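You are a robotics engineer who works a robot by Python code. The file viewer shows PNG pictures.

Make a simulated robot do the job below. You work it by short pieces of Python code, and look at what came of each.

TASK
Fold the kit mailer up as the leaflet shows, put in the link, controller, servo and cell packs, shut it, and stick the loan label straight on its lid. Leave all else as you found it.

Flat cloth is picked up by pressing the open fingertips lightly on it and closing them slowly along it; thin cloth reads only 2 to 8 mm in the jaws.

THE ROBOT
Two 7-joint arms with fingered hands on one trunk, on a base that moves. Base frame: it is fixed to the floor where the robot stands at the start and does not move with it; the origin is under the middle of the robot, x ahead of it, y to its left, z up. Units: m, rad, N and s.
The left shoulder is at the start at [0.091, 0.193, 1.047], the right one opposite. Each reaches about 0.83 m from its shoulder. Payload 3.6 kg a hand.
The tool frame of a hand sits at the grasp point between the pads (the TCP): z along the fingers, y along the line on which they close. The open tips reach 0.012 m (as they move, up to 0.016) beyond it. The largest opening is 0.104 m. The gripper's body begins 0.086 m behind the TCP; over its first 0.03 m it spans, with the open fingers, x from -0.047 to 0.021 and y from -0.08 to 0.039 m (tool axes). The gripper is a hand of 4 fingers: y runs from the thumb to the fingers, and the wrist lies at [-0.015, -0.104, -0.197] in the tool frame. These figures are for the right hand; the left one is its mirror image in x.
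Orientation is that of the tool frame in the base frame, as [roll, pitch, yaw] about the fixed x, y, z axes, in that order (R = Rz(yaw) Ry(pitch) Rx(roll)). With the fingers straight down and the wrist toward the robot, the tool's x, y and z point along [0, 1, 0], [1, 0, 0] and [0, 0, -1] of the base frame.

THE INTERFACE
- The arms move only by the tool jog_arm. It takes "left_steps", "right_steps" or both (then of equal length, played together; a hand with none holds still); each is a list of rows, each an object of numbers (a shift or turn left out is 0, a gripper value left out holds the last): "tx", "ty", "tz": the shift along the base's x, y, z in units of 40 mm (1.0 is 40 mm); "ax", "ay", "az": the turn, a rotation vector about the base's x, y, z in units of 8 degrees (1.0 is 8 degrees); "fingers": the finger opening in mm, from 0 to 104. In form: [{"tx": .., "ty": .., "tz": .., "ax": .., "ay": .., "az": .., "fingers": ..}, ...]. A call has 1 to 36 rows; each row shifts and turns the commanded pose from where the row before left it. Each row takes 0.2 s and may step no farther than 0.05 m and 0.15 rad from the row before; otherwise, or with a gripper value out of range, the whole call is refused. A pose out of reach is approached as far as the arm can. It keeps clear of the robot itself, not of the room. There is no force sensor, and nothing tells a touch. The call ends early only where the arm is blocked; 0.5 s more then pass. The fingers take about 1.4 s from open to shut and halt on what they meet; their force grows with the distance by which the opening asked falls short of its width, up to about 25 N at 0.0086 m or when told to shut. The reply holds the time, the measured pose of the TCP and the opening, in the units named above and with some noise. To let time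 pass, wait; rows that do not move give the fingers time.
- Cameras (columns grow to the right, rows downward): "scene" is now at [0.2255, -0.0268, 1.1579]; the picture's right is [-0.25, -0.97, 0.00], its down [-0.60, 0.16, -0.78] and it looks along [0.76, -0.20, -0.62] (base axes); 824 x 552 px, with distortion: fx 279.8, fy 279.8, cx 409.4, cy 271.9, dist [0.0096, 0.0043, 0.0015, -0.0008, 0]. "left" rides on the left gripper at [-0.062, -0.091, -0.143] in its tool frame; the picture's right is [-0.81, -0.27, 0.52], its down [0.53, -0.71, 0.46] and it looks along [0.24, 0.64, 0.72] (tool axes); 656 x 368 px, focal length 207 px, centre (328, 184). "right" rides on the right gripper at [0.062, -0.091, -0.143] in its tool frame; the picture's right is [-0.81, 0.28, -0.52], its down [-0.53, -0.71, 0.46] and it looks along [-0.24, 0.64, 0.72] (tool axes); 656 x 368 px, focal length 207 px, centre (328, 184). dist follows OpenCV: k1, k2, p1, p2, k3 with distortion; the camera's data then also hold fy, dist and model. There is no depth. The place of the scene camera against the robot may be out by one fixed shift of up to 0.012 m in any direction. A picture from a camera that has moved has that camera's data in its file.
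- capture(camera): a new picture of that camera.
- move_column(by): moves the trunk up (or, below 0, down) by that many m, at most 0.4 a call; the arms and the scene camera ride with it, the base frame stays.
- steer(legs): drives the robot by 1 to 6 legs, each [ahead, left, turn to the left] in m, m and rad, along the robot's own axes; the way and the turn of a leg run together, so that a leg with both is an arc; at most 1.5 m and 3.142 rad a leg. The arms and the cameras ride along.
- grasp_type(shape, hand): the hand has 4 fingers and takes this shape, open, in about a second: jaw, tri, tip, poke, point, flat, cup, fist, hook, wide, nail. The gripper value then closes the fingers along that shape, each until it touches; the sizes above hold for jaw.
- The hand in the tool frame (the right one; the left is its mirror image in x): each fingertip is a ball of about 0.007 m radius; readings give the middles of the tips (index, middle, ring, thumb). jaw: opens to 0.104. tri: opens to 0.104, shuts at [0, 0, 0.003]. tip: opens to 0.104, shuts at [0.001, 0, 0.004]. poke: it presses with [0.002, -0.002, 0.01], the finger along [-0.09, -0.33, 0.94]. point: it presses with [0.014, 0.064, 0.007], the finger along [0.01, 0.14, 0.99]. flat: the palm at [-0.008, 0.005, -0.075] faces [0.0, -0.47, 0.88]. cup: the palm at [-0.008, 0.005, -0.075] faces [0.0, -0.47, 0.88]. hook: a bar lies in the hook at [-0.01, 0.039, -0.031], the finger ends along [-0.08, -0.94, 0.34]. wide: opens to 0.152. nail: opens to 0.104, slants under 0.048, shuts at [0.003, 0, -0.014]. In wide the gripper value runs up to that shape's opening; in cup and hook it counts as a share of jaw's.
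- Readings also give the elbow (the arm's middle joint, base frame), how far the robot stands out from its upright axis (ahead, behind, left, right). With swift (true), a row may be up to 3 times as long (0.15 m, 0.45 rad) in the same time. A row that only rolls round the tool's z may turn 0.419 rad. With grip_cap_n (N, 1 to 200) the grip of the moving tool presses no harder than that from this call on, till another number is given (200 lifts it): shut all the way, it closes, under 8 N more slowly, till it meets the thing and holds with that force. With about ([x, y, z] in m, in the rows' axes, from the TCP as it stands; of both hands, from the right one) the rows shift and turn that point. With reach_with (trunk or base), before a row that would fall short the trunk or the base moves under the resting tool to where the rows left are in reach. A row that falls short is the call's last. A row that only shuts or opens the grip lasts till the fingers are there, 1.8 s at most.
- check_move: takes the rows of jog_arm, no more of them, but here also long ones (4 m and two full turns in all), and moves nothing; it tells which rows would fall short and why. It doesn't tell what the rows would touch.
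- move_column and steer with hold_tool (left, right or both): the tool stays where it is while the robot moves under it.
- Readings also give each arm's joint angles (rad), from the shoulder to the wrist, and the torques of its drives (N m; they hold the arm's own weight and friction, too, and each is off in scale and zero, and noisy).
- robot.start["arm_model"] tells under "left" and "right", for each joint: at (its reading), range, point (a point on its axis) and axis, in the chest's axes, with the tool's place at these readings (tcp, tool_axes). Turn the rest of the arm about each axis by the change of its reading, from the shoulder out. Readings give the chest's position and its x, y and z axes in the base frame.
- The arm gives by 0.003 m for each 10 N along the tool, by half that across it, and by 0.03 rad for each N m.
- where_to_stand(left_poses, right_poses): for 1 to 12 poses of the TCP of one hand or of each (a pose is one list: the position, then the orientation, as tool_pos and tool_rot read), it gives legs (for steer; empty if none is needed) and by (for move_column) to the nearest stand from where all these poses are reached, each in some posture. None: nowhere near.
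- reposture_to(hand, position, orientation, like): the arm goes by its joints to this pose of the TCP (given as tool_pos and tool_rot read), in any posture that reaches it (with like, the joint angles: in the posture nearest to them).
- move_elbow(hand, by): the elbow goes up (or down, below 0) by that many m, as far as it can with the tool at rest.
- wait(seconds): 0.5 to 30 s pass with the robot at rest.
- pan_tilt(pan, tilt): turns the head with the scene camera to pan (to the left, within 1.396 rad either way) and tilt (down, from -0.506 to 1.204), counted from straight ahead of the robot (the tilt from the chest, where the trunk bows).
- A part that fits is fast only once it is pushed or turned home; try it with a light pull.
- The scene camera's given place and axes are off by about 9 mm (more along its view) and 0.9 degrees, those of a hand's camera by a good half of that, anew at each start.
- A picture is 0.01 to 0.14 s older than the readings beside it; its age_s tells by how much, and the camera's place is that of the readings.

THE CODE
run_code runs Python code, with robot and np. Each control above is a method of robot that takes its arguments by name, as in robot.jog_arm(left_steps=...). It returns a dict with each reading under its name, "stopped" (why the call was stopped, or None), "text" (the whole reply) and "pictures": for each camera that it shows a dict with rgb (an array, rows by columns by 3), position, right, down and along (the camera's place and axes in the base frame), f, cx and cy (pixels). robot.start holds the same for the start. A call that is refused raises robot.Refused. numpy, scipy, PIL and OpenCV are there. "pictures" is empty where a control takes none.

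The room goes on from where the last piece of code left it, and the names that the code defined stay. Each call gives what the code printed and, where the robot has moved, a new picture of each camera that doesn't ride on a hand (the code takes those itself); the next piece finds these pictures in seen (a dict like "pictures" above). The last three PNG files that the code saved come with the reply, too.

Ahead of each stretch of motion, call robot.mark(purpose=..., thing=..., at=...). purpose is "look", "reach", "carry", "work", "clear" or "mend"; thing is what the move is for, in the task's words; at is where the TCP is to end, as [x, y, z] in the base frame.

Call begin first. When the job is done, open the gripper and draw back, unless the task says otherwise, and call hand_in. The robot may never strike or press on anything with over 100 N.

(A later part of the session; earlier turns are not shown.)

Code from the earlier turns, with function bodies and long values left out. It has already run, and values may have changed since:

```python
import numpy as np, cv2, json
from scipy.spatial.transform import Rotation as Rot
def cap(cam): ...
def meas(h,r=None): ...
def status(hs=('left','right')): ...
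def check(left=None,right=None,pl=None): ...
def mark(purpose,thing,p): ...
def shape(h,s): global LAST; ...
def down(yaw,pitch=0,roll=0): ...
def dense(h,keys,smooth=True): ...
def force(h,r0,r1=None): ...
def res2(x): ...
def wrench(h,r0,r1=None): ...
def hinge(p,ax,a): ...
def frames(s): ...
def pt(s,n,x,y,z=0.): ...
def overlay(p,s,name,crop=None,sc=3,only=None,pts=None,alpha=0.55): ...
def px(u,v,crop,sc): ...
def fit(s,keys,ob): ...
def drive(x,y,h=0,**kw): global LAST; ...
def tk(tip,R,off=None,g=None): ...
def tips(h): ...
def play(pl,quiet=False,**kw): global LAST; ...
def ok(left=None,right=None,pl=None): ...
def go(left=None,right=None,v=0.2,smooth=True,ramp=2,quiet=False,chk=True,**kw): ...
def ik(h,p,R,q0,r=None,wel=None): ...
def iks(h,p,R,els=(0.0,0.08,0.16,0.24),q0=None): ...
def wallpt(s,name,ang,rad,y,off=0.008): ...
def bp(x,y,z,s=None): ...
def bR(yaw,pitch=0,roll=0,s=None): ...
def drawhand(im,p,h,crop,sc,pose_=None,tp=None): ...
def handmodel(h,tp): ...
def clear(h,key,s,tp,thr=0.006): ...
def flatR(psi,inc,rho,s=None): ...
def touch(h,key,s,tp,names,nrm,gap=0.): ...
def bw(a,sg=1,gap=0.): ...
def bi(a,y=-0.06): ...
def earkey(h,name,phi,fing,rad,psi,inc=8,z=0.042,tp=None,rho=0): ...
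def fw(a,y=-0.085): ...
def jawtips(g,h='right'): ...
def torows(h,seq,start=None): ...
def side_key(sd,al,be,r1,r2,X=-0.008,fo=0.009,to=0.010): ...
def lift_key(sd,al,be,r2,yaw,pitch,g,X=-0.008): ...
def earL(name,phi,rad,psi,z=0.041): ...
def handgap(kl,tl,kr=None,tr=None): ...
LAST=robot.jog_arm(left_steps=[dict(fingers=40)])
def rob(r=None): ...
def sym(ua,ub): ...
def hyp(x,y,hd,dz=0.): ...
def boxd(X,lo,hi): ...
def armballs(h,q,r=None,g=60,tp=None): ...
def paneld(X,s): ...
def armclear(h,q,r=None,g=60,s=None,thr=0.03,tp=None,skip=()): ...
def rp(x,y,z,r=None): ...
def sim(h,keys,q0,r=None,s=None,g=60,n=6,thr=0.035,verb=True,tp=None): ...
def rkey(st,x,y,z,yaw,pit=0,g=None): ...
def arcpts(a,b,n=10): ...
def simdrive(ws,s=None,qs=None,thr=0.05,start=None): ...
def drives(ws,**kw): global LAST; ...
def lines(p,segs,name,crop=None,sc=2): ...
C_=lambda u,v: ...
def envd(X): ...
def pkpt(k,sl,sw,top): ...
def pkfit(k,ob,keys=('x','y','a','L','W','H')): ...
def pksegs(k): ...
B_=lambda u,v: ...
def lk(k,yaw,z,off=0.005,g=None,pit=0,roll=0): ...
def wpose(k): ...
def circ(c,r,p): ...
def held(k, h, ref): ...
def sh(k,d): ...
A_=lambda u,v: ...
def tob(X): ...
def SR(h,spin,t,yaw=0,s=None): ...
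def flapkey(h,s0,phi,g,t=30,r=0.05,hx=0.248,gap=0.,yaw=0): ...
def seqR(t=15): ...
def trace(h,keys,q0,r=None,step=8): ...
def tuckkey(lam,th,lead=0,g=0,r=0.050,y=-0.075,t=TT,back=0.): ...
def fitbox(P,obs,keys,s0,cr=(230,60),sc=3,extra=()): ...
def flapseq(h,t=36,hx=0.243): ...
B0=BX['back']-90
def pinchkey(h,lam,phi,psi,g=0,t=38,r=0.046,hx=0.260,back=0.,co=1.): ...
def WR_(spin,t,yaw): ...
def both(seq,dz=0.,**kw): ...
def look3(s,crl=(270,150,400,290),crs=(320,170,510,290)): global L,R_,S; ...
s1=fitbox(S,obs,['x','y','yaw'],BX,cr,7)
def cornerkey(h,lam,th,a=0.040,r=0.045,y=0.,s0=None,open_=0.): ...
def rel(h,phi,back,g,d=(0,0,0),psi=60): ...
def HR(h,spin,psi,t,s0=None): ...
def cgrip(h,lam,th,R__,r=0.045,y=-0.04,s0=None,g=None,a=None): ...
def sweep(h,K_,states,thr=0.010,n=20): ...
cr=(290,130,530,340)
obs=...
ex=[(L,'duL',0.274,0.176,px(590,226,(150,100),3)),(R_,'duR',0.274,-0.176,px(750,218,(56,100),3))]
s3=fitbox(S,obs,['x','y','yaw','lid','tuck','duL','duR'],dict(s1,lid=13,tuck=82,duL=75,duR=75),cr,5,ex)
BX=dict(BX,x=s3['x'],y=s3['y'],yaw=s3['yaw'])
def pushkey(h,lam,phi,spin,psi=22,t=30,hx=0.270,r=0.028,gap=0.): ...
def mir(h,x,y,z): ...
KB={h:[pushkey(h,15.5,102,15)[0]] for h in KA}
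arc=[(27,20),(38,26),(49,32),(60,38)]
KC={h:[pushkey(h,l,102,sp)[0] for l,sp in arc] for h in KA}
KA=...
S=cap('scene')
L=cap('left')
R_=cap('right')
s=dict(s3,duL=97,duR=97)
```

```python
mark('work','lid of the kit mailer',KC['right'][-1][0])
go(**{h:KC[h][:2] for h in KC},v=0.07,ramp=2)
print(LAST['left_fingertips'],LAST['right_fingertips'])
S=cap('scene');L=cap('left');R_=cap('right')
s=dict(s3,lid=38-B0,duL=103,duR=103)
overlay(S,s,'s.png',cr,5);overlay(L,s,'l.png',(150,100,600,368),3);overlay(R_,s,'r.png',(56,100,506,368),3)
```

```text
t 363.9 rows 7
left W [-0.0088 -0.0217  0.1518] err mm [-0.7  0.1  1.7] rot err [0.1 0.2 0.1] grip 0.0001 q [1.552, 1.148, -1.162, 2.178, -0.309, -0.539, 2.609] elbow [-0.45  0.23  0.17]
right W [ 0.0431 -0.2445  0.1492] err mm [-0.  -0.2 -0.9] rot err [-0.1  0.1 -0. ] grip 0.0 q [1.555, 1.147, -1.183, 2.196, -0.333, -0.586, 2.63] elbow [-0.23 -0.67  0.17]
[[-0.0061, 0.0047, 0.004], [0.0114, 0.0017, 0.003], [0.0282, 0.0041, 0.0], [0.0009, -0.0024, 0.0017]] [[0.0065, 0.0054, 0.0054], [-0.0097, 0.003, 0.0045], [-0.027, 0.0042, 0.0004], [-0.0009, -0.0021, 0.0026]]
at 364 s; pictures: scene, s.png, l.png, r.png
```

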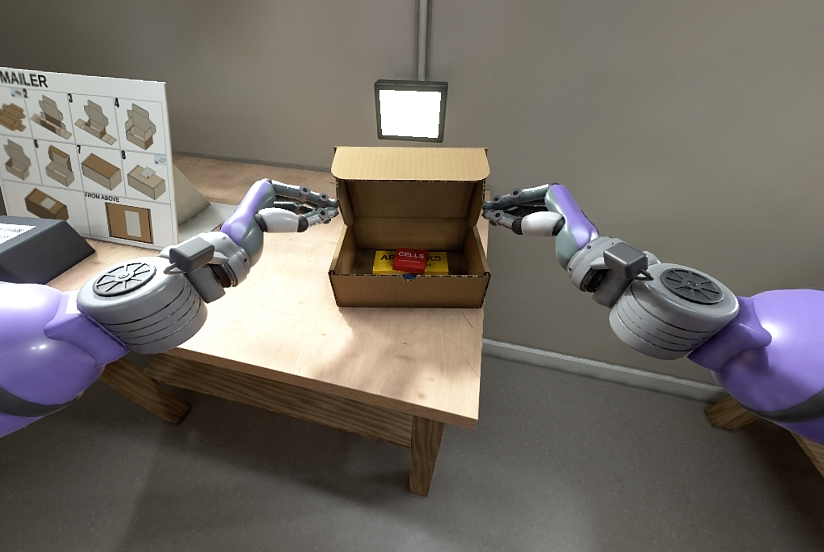

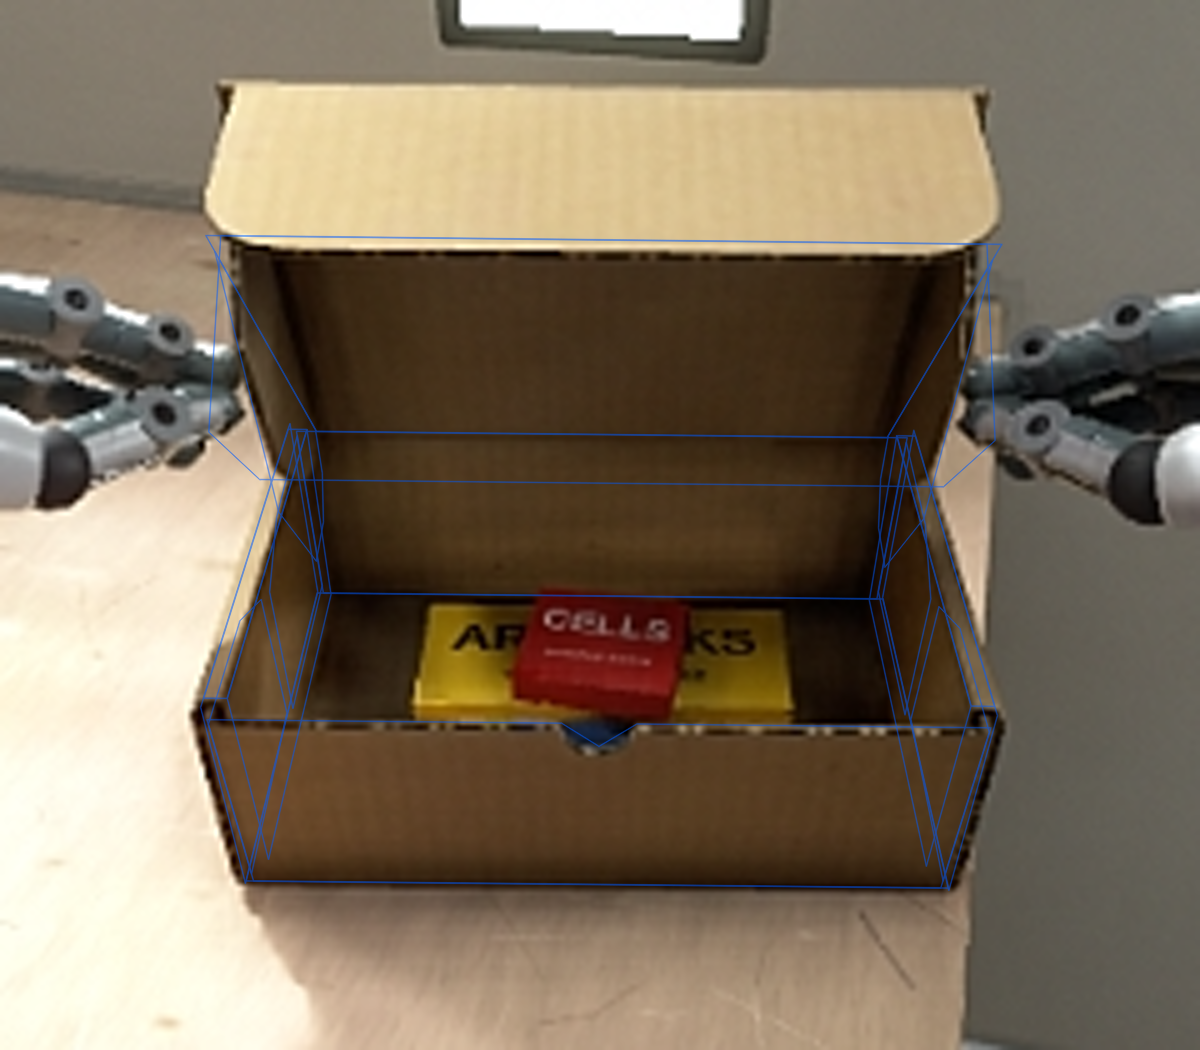

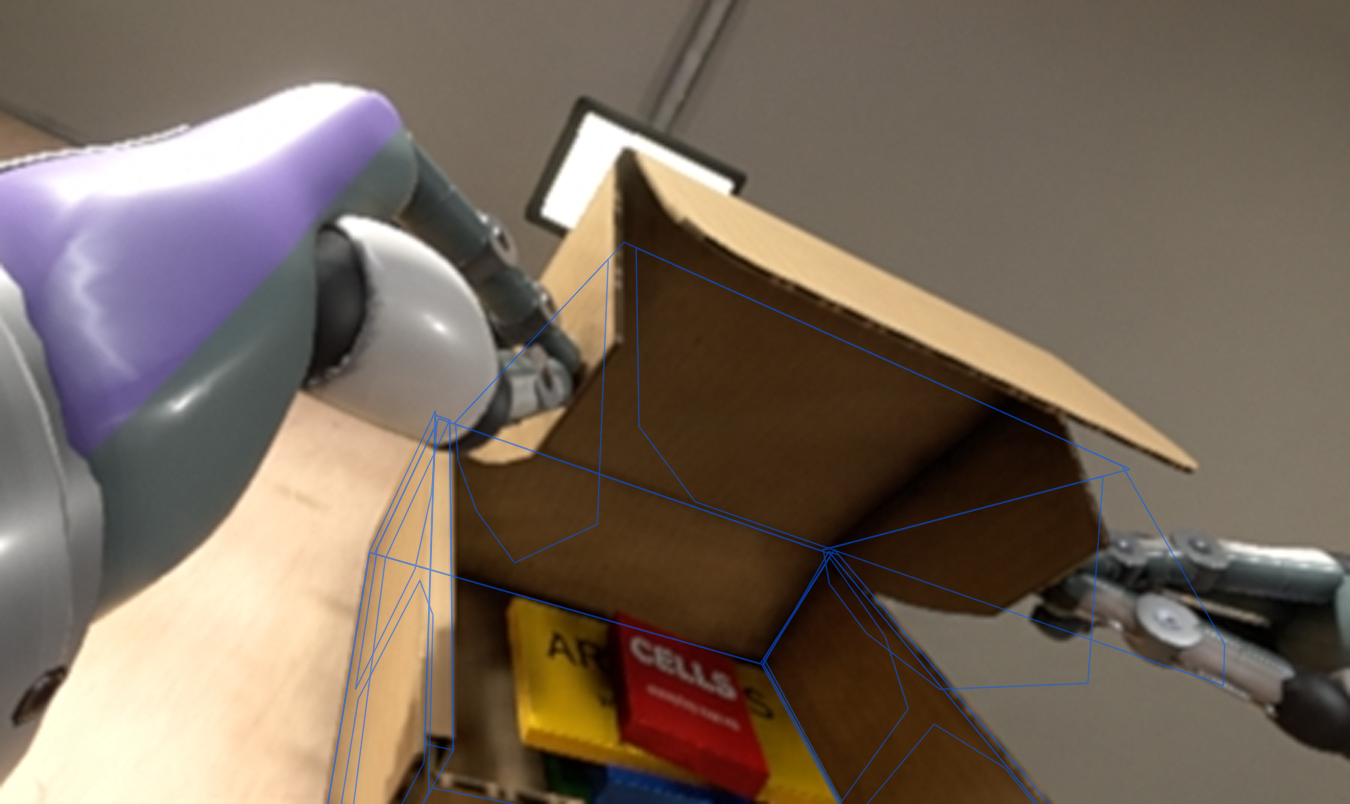

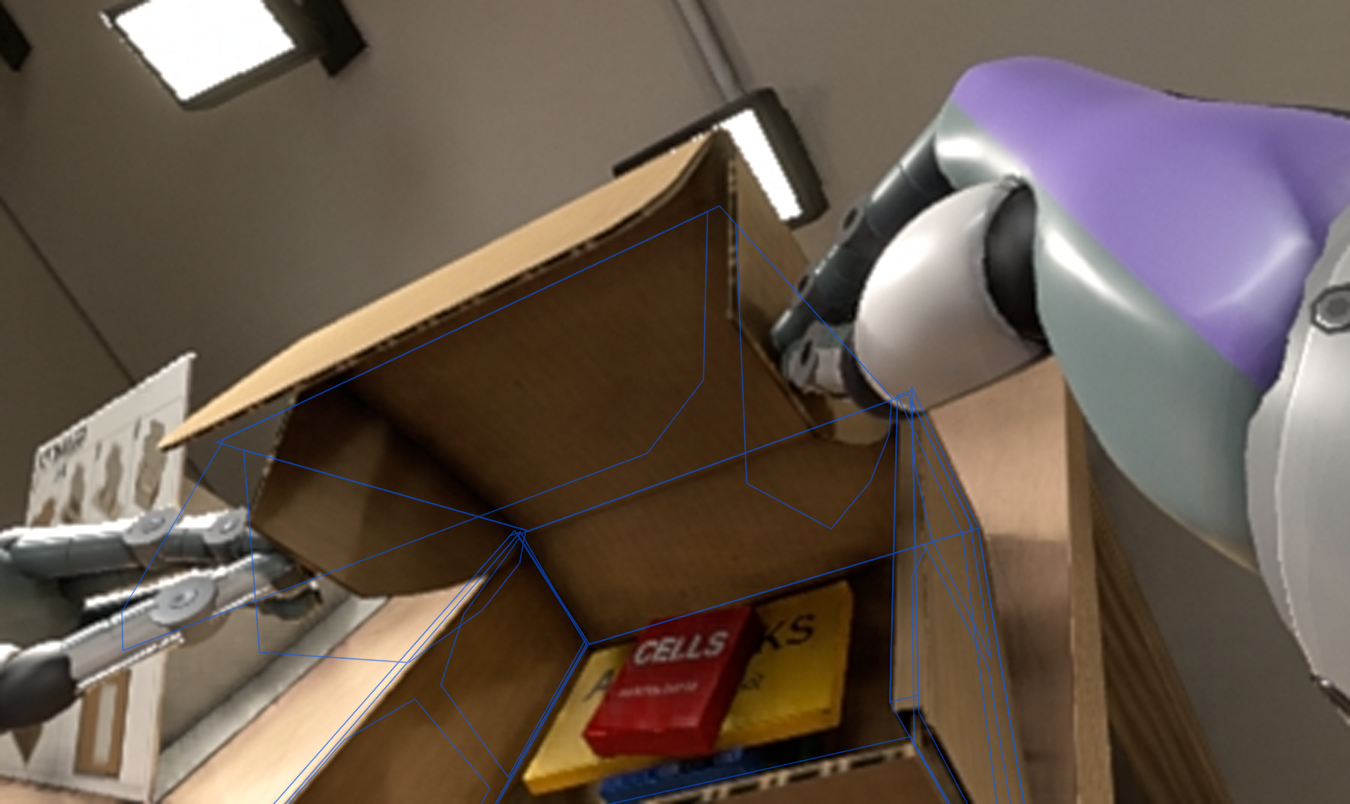

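```python
obs=[('front',-0.077,0.1165,243,880),('front',-0.077,-0.1165,953,888),('front',-0.156,0.1145,206,724),('front',-0.156,-0.1145,992,732),
('lid',0.155,0.107,310,434),('lid',0.155,-0.107,893,441),('lid',0.305,0.107,224,88),('lid',0.305,-0.107,984,95),
('tuck',0.375,0.088,260,250),('tuck',0.375,-0.088,940,257)]
ex=[(L,'duL',0.274,0.176,px(618,343,(150,100),3)),(L,'duR',0.274,-0.176,px(1110,545,(150,100),3)),(R_,'duR',0.274,-0.176,px(735,315,(56,100),3))]
s4=fitbox(S,obs,['x','y','yaw','lid','tuck','duL','duR'],dict(s3,lid=19,duL=93,duR=93),cr,5,ex)
for h,n in(('left','duL'),('right','duR')):
    m=meas(h);X=np.array(LAST[h+'_fingertips'])@m[1].T+m[0];print((np.c_[X,np.ones(4)]@np.linalg.inv(frames(s4)[n]).T)[:,:3].round(4))
KP={h:[pushkey(h,18,102,23,psi=27,hx=0.258,r=0.052)[0],pushkey(h,17,121,20,psi=38,hx=0.256,r=0.048)[0]] for h in KA}
for h in KA:
    print(tob(KP[h][0][0]).round(3),tob(KP[h][1][0]).round(3),clear(h,KP[h][1],dict(BX,lid=17-B0,tuck=85,duL=121,duR=121),jawtips(0,h),0.015))
    M=handmodel(h,jawtips(0,h));X=M[:,:3]@KP[h][1][1].T+KP[h][1][0];Lc=(np.c_[X,np.ones(len(X))]@np.linalg.inv(frames(dict(BX,lid=17-B0,duL=121,duR=121))['duL' if h=='left' else 'duR']).T)
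    print([(handmodel.names[i],round(-Lc[i,2]*1000-M[i,3]*1000-1.5)) for i in np.argsort(-Lc[:,2]-M[:,3])[::1][:6]])
print(ok(**KP))
```

```text
fit {'x': 0.0342, 'y': -0.129, 'yaw': 12.7799, 'lid': 17.5094, 'tuck': 86.1836, 'duL': 97.0396, 'duR': 94.5815} res [0.4, 0.5, -1.4, 0.7, -0.4, -0.6, -0.5, -0.2, 1.2, -0.4, -1.1, -0.3, -0.4, -1.1, 0.7, -0.6, -1.1, 0.2, 1.9, 0.6, -0.5, 1.6, -0.4, 0.6, -0.7, -2.1]
[[ 0.2578  0.1664 -0.0102]
 [ 0.2425  0.1698 -0.0185]
 [ 0.2294  0.1687 -0.0296]
 [ 0.2519  0.174  -0.0136]]
[[ 0.2548 -0.1651 -0.0069]
 [ 0.2406 -0.1682 -0.0146]
 [ 0.2273 -0.169  -0.0264]
 [ 0.2486 -0.1734 -0.0105]]
[-0.007  0.109  0.159] [0.001 0.094 0.16 ] ['duL:I0 -1']
[('I0', -1), ('T0', 0), ('I1', 6), ('M0', 7), ('T1', 8), ('M1', 14)]
[-0.007 -0.109  0.159] [ 0.001 -0.094  0.16 ] ['duR:I0 -1']
[('I0', -1), ('T0', 0), ('I1', 6), ('M0', 7), ('T1', 8), ('M1', 14)]
True
at 366 s; pictures: scene
```

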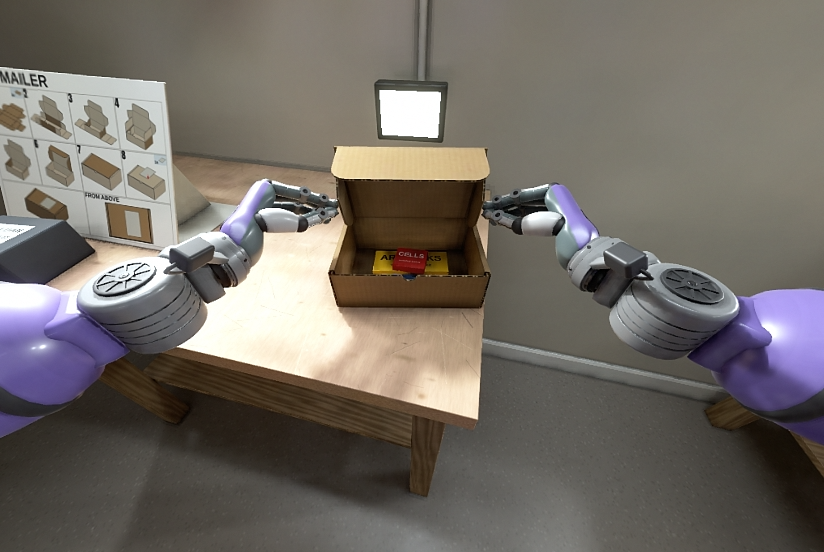

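```python
KP={h:[pushkey(h,17.5,103,23,psi=27,hx=0.258,r=0.051)[0],pushkey(h,16.5,121,20,psi=38,hx=0.256,r=0.046)[0]] for h in KA}
mark('mend','dust flaps of the kit mailer',KP['right'][-1][0])
go(**KP,v=0.07,ramp=1)
S=cap('scene');L=cap('left');R_=cap('right')
s=dict(s4,lid=16.5-B0,duL=121,duR=121)
overlay(S,s,'s.png',cr,5);overlay(L,s,'l.png',(150,100,600,368),3);overlay(R_,s,'r.png',(56,100,506,368),3)
```

```text
t 368.8 rows 9
left W [ 0.0156 -0.0359  0.1617] err mm [-1.5 -0.2  0.2] rot err [ 0.1 -0.1  0.3] grip 0.0001 q [1.651, 0.955, -1.222, 2.225, -0.162, -1.031, 2.581] elbow [-0.39  0.21  0.16]
right W [ 0.0605 -0.2209  0.1616] err mm [ 0.7 -0.2  0.1] rot err [ 0.3  0.3 -0. ] grip 0.0 q [1.639, 0.942, -1.213, 2.234, -0.162, -1.066, 2.578] elbow [-0.19 -0.62  0.15]
at 369 s; pictures: scene, s.png, l.png, r.png
```

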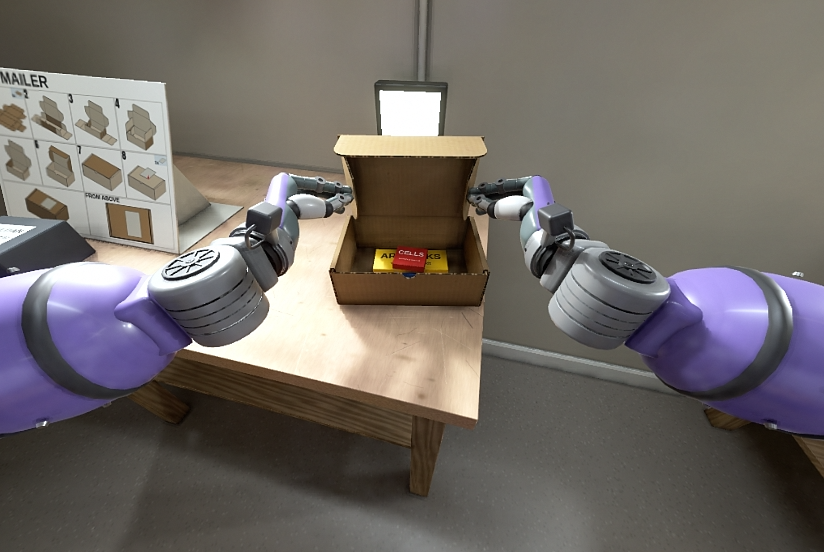

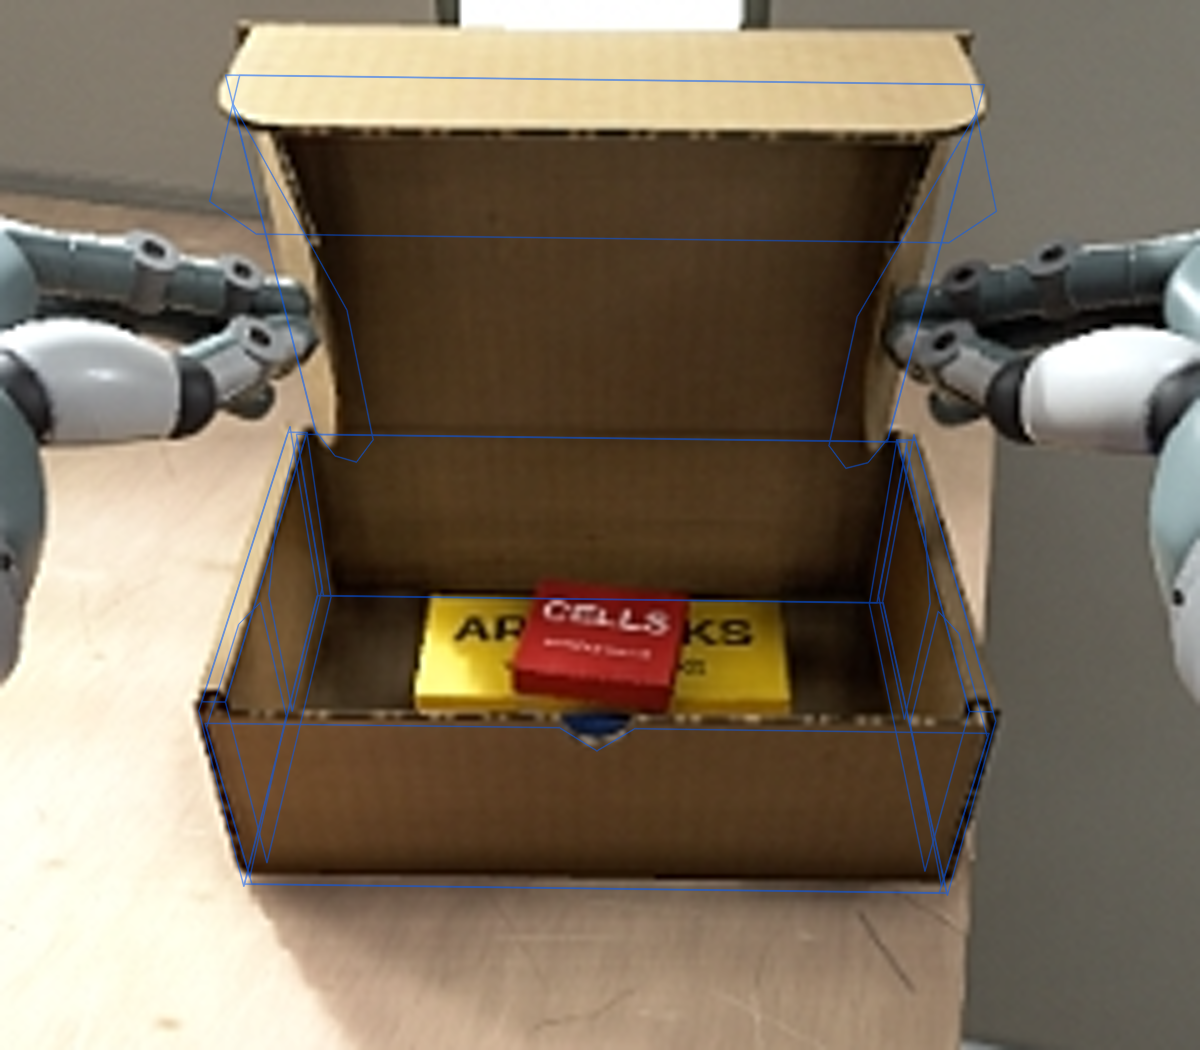

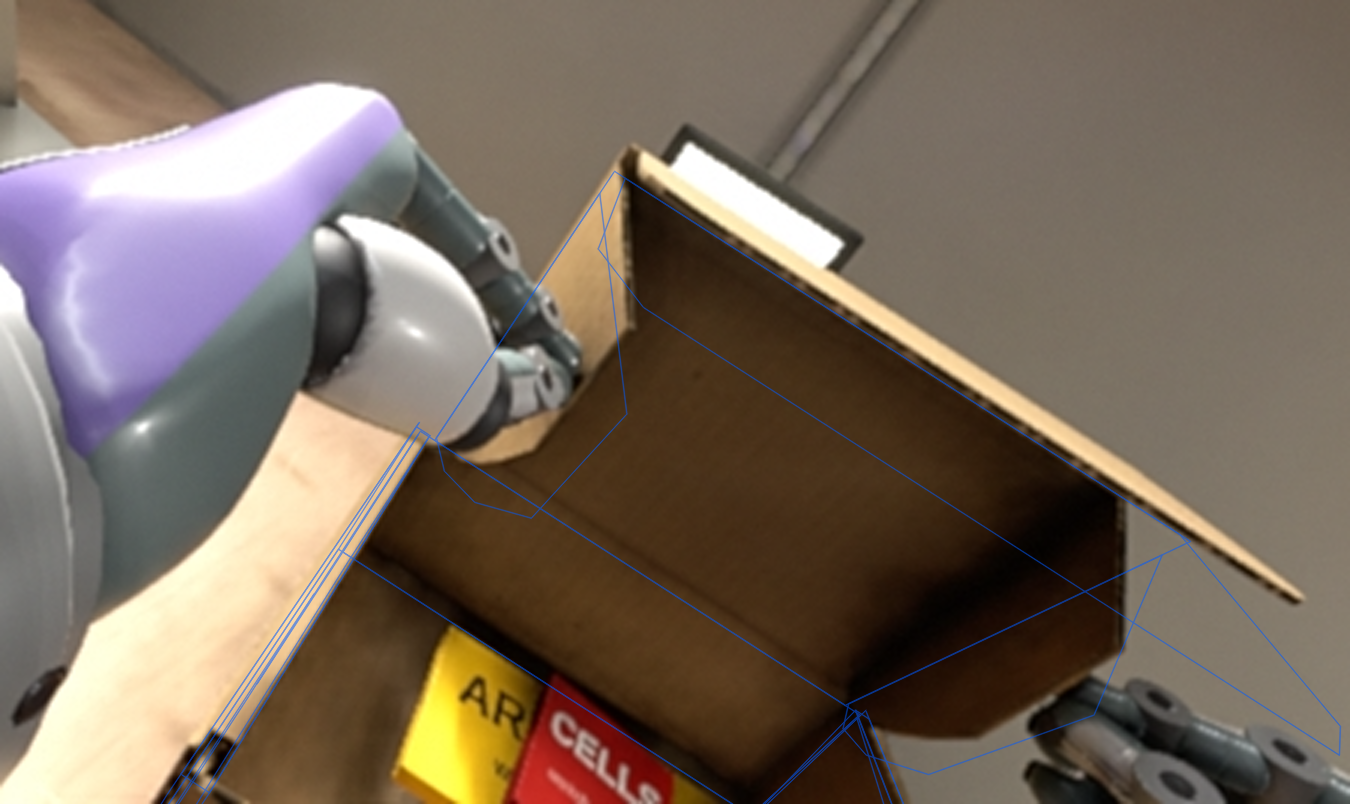

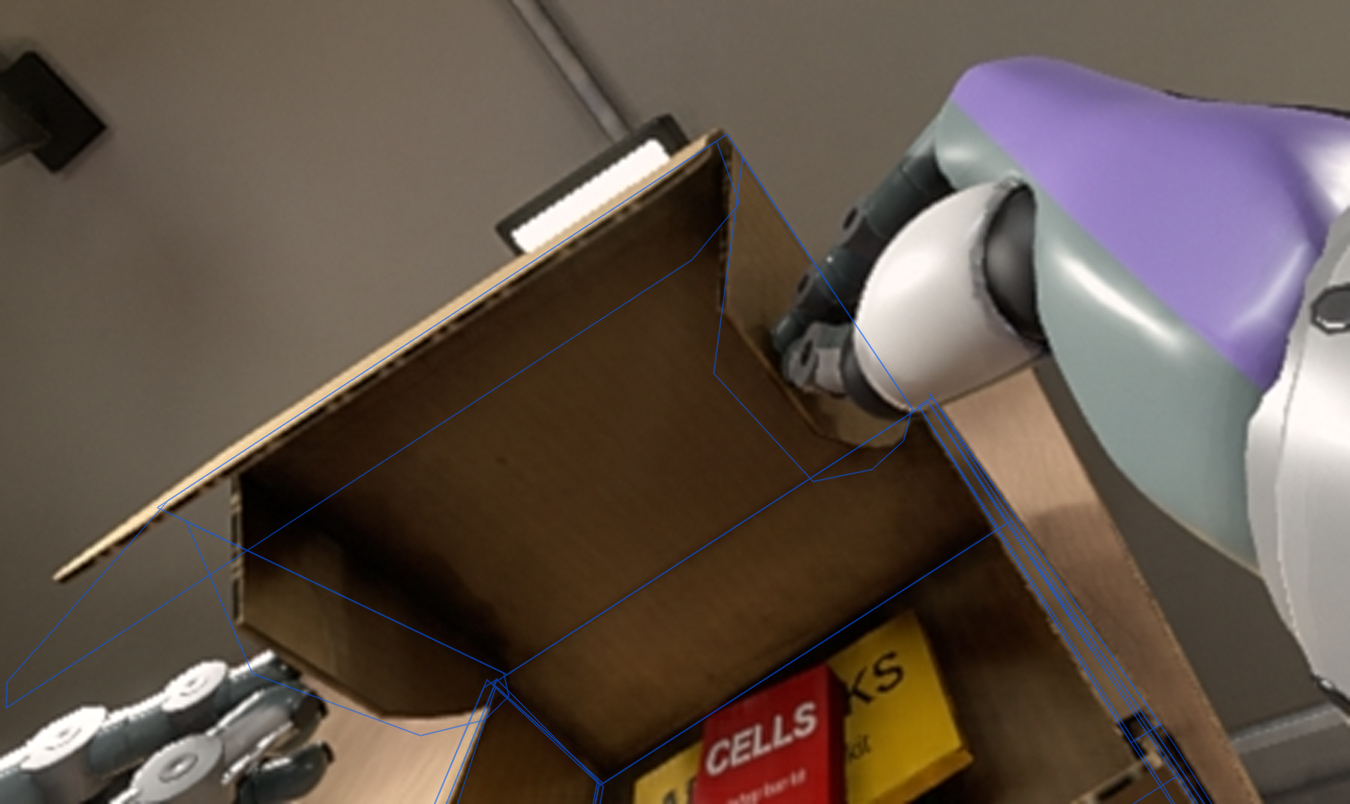

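```python
obs=[('front',-0.077,0.1165,245,872),('front',-0.077,-0.1165,948,878),('front',-0.156,0.1145,208,716),('front',-0.156,-0.1145,988,724),
('lid',0.155,0.107,312,432),('lid',0.155,-0.107,890,438),('lid',0.305,0.107,241,27),('lid',0.305,-0.107,967,37),
('tuck',0.375,0.088,272,128),('tuck',0.375,-0.088,930,137),('duL',0.274,0.176,316,243),('duR',0.274,-0.176,884,249)]
ex=[(L,'duL',0.274,0.176,px(631,326,(150,100),3)),(L,'duR',0.274,-0.176,px(1122,648,(150,100),3)),(R_,'duR',0.274,-0.176,px(722,308,(56,100),3))]
s5=fitbox(S,obs,['x','y','yaw','lid','tuck','duL','duR'],dict(s4,lid=7,duL=113,duR=113),cr,5,ex)
for h,n in(('left','duL'),('right','duR')):
    m=meas(h);X=np.array(LAST[h+'_fingertips'])@m[1].T+m[0];print((np.c_[X,np.ones(4)]@np.linalg.inv(frames(s5)[n]).T)[:,:3].round(4))
overlay(S,s5,'s.png',cr,5)
```

```text
fit {'x': 0.0375, 'y': -0.1278, 'yaw': 12.6215, 'lid': 6.2931, 'tuck': 86.3509, 'duL': 113.2891, 'duR': 111.8074} res [0.1, 0.6, -1.3, 1.5, -0.6, -0.4, -0.8, 0.3, 1.0, -0.7, -1.0, -0.3, -0.1, -0.7, 0.4, -0.8, -1.8, 0.3, 2.1, 0.4, 0.5, -0.8, 1.1, -0.1, -1.6, 2.8, -1.7, 1.4, -1.8, -4.1]
[[ 0.2515  0.168  -0.0097]
 [ 0.2354  0.1697 -0.0171]
 [ 0.2216  0.1675 -0.0272]
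 [ 0.2447  0.1746 -0.0129]]
[[ 0.2513 -0.1634 -0.0093]
 [ 0.2361 -0.1649 -0.0139]
 [ 0.222  -0.1643 -0.0248]
 [ 0.244  -0.1707 -0.0106]]
at 369 s; pictures: s.png
```

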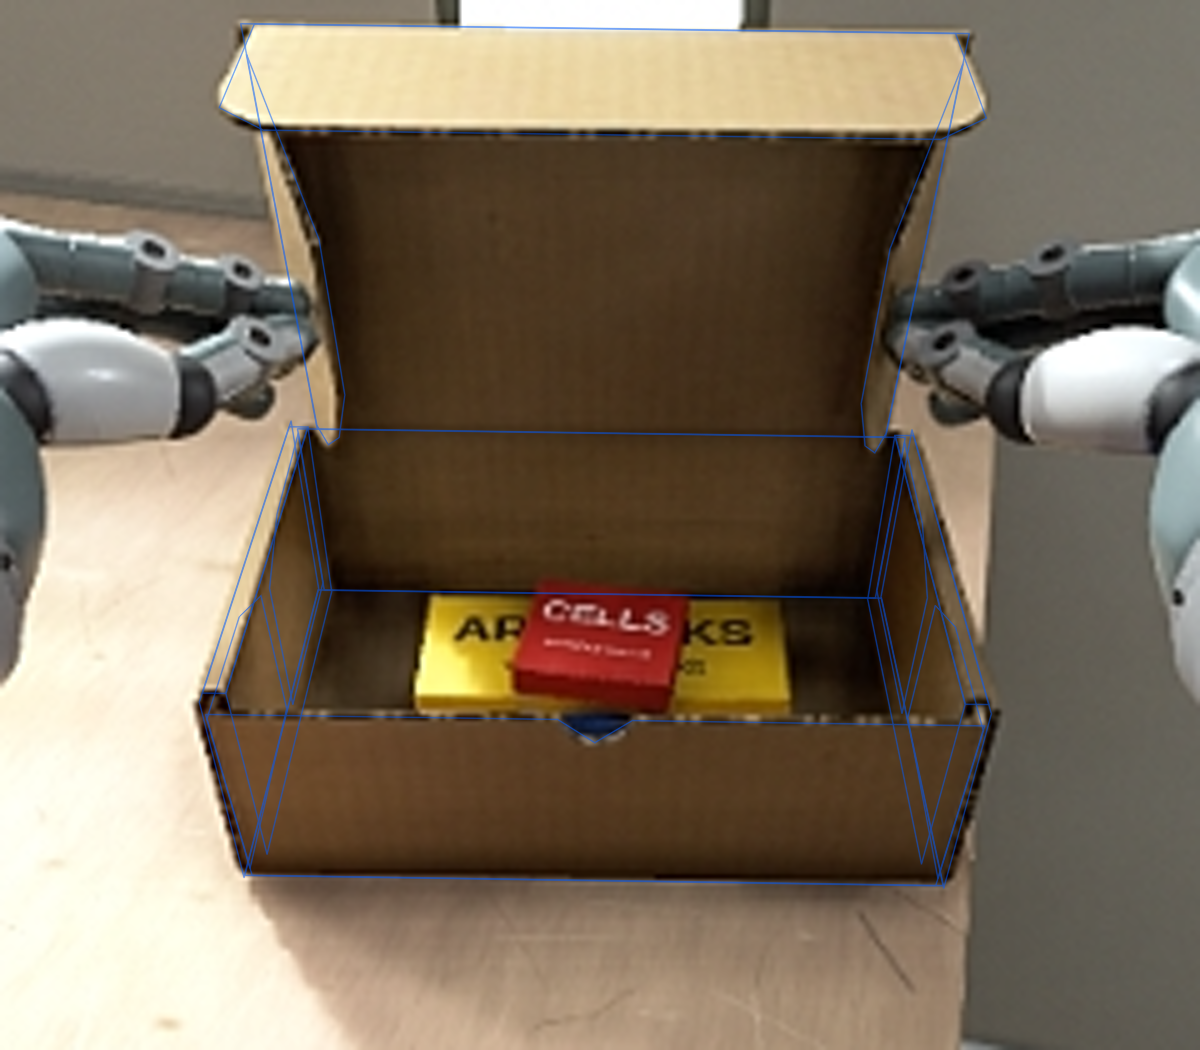

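```python
BX=dict(BX,x=s5['x'],y=s5['y'],yaw=s5['yaw'])
def about_flap(h,s,d,key,co=0.5):
    n='duL' if h=='left' else 'duR';t=dict(s);t[n]=s[n]+d;T=frames(t)[n]@np.linalg.inv(frames(s)[n])
    return (T[:3,:3]@key[0]+T[:3,3],Rot.from_rotvec(Rot.from_matrix(T[:3,:3]).as_rotvec()*co).as_matrix()@key[1],0)
KQ={h:[about_flap(h,s5,10.5,KP[h][-1])] for h in KA}
go(**KQ,v=0.05,ramp=1)
S=cap('scene');L=cap('left');R_=cap('right')
s=dict(s5,duL=123,duR=122)
overlay(S,s,'s.png',cr,5);overlay(L,s,'l.png',(150,100,600,368),3)
```

```text
t 373.2 rows 5
left W [ 0.0222 -0.0447  0.1614] err mm [-0.8  1.6 -0.5] rot err [-0.1 -0.2 -0. ] grip 0.0001 q [1.641, 0.853, -1.22, 2.224, -0.197, -1.201, 2.571] elbow [-0.37  0.19  0.14]
right W [ 0.0615 -0.2085  0.1613] err mm [ 1.   0.4 -0.6] rot err [0.1 0.2 0.1] grip 0.0 q [1.632, 0.838, -1.211, 2.227, -0.201, -1.236, 2.559] elbow [-0.18 -0.6   0.14]
at 374 s; pictures: scene, s.png, l.png
```

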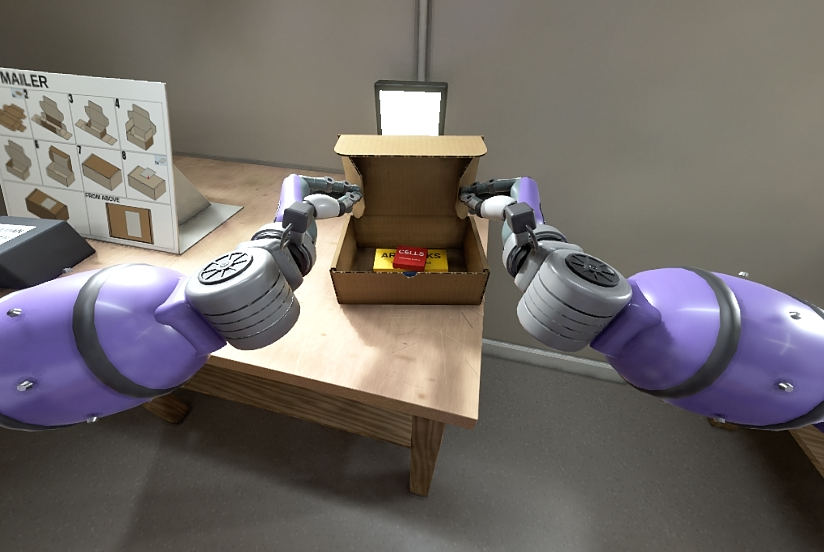

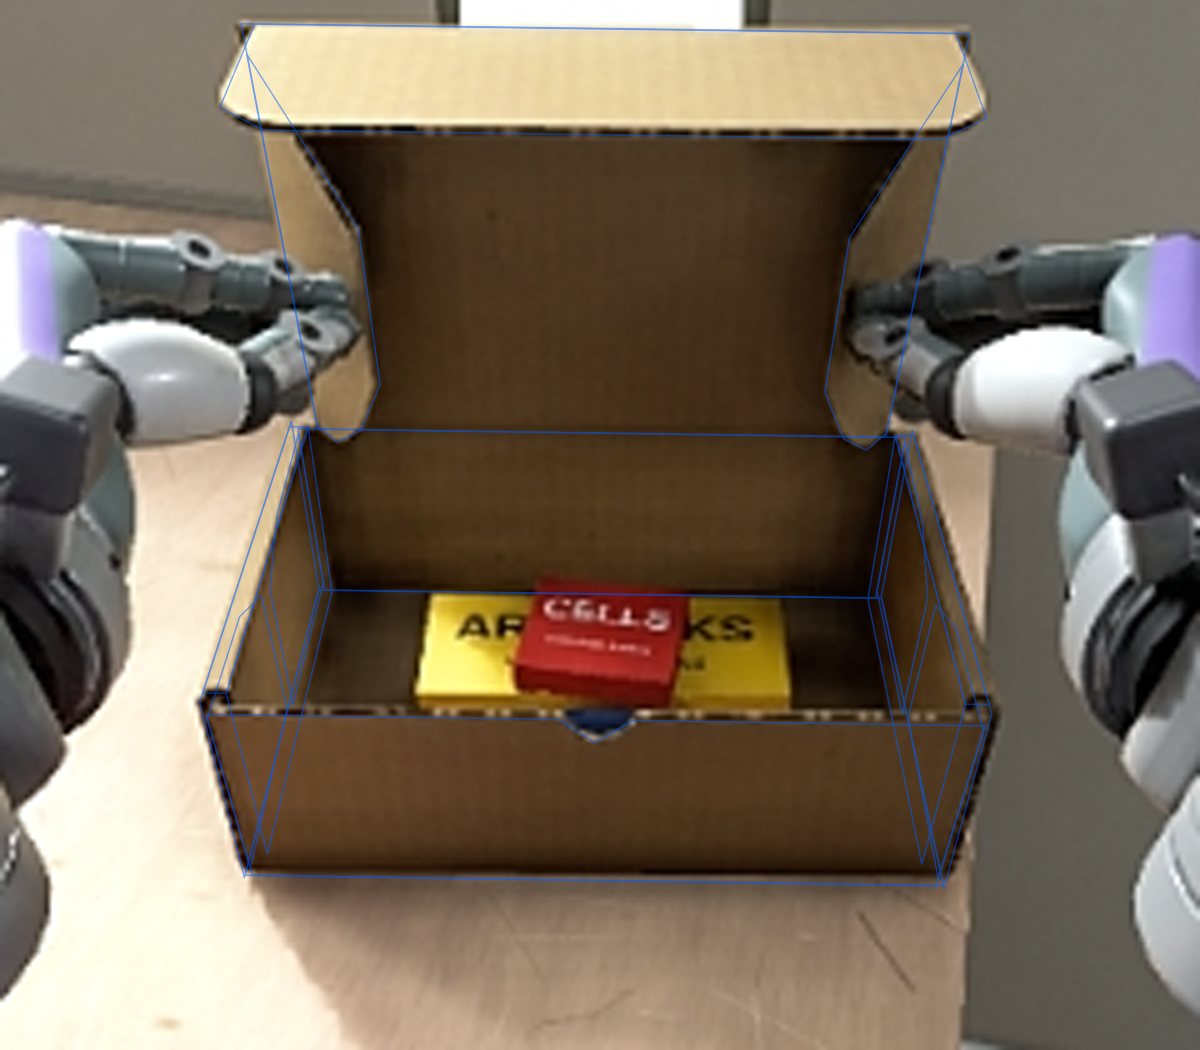

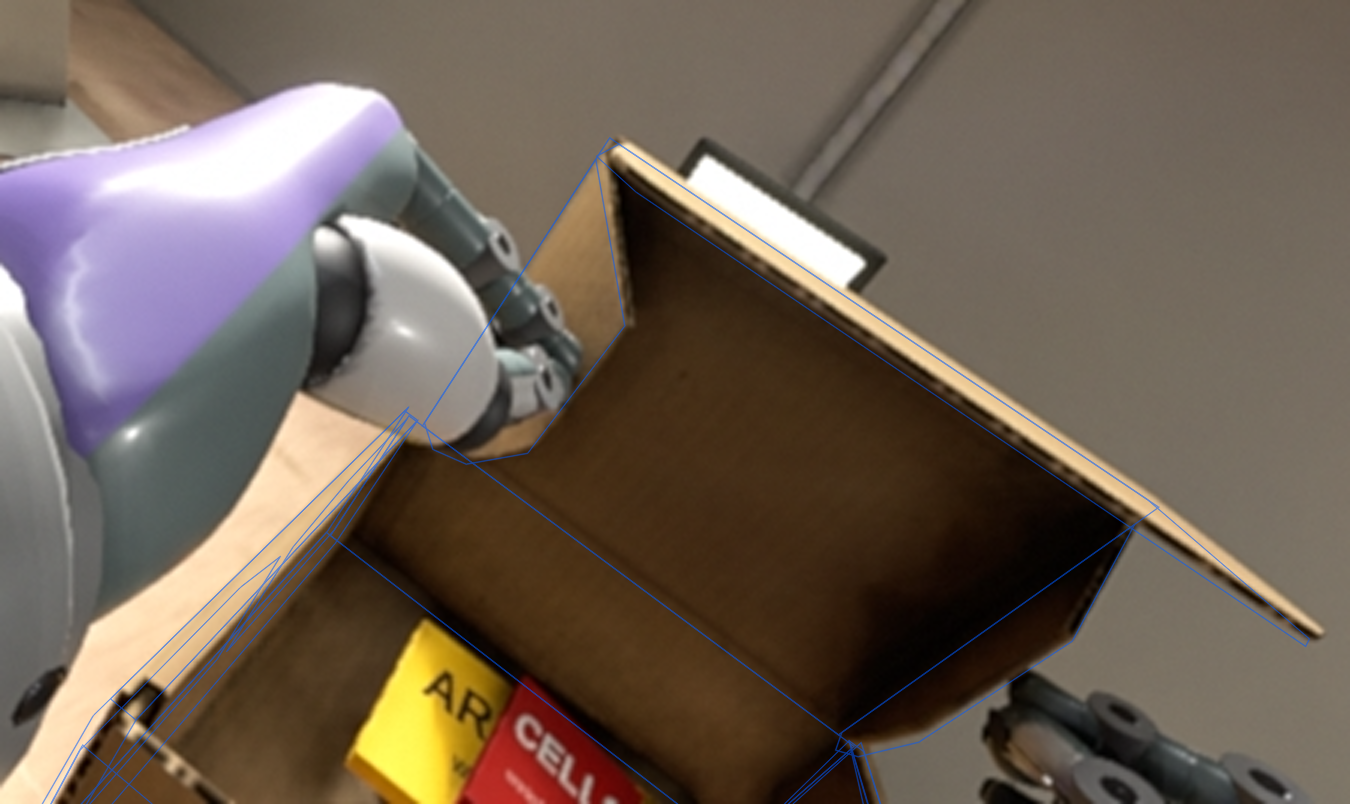

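```python
KO={h:[about_flap(h,s5,-12,KP[h][-1]),about_flap(h,s5,-30,KP[h][-1]),(mir(h,0.0,0.152,0.166),HR(h,20,22,32),0)] for h in KA}
mark('clear','dust flaps of the kit mailer',KO['right'][-1][0])
go(**KO,v=0.13,ramp=1)
S=cap('scene');L=cap('left');R_=cap('right')
s=dict(s5,lid=10,duL=92,duR=92)
overlay(S,s,'s.png',cr,5);overlay(L,s,'l.png',(150,100,600,368),3);overlay(R_,s,'r.png',(56,100,506,368),3)
```

```text
t 375.6 rows 7
left W [0.0034 0.0209 0.1675] err mm [-0.9  0.4  1.5] rot err [-0.1 -0.2  0.1] grip 0.0001 q [1.758, 1.222, -1.265, 2.087, 0.084, -0.424, 2.402] elbow [-0.46  0.24  0.21]
right W [ 0.0725 -0.2768  0.1678] err mm [ 1.7 -0.7  1.8] rot err [ 0.3 -0.   0.1] grip 0.0 q [1.758, 1.223, -1.271, 2.124, 0.054, -0.487, 2.435] elbow [-0.23 -0.68  0.21]
at 376 s; pictures: scene, s.png, l.png, r.png
```

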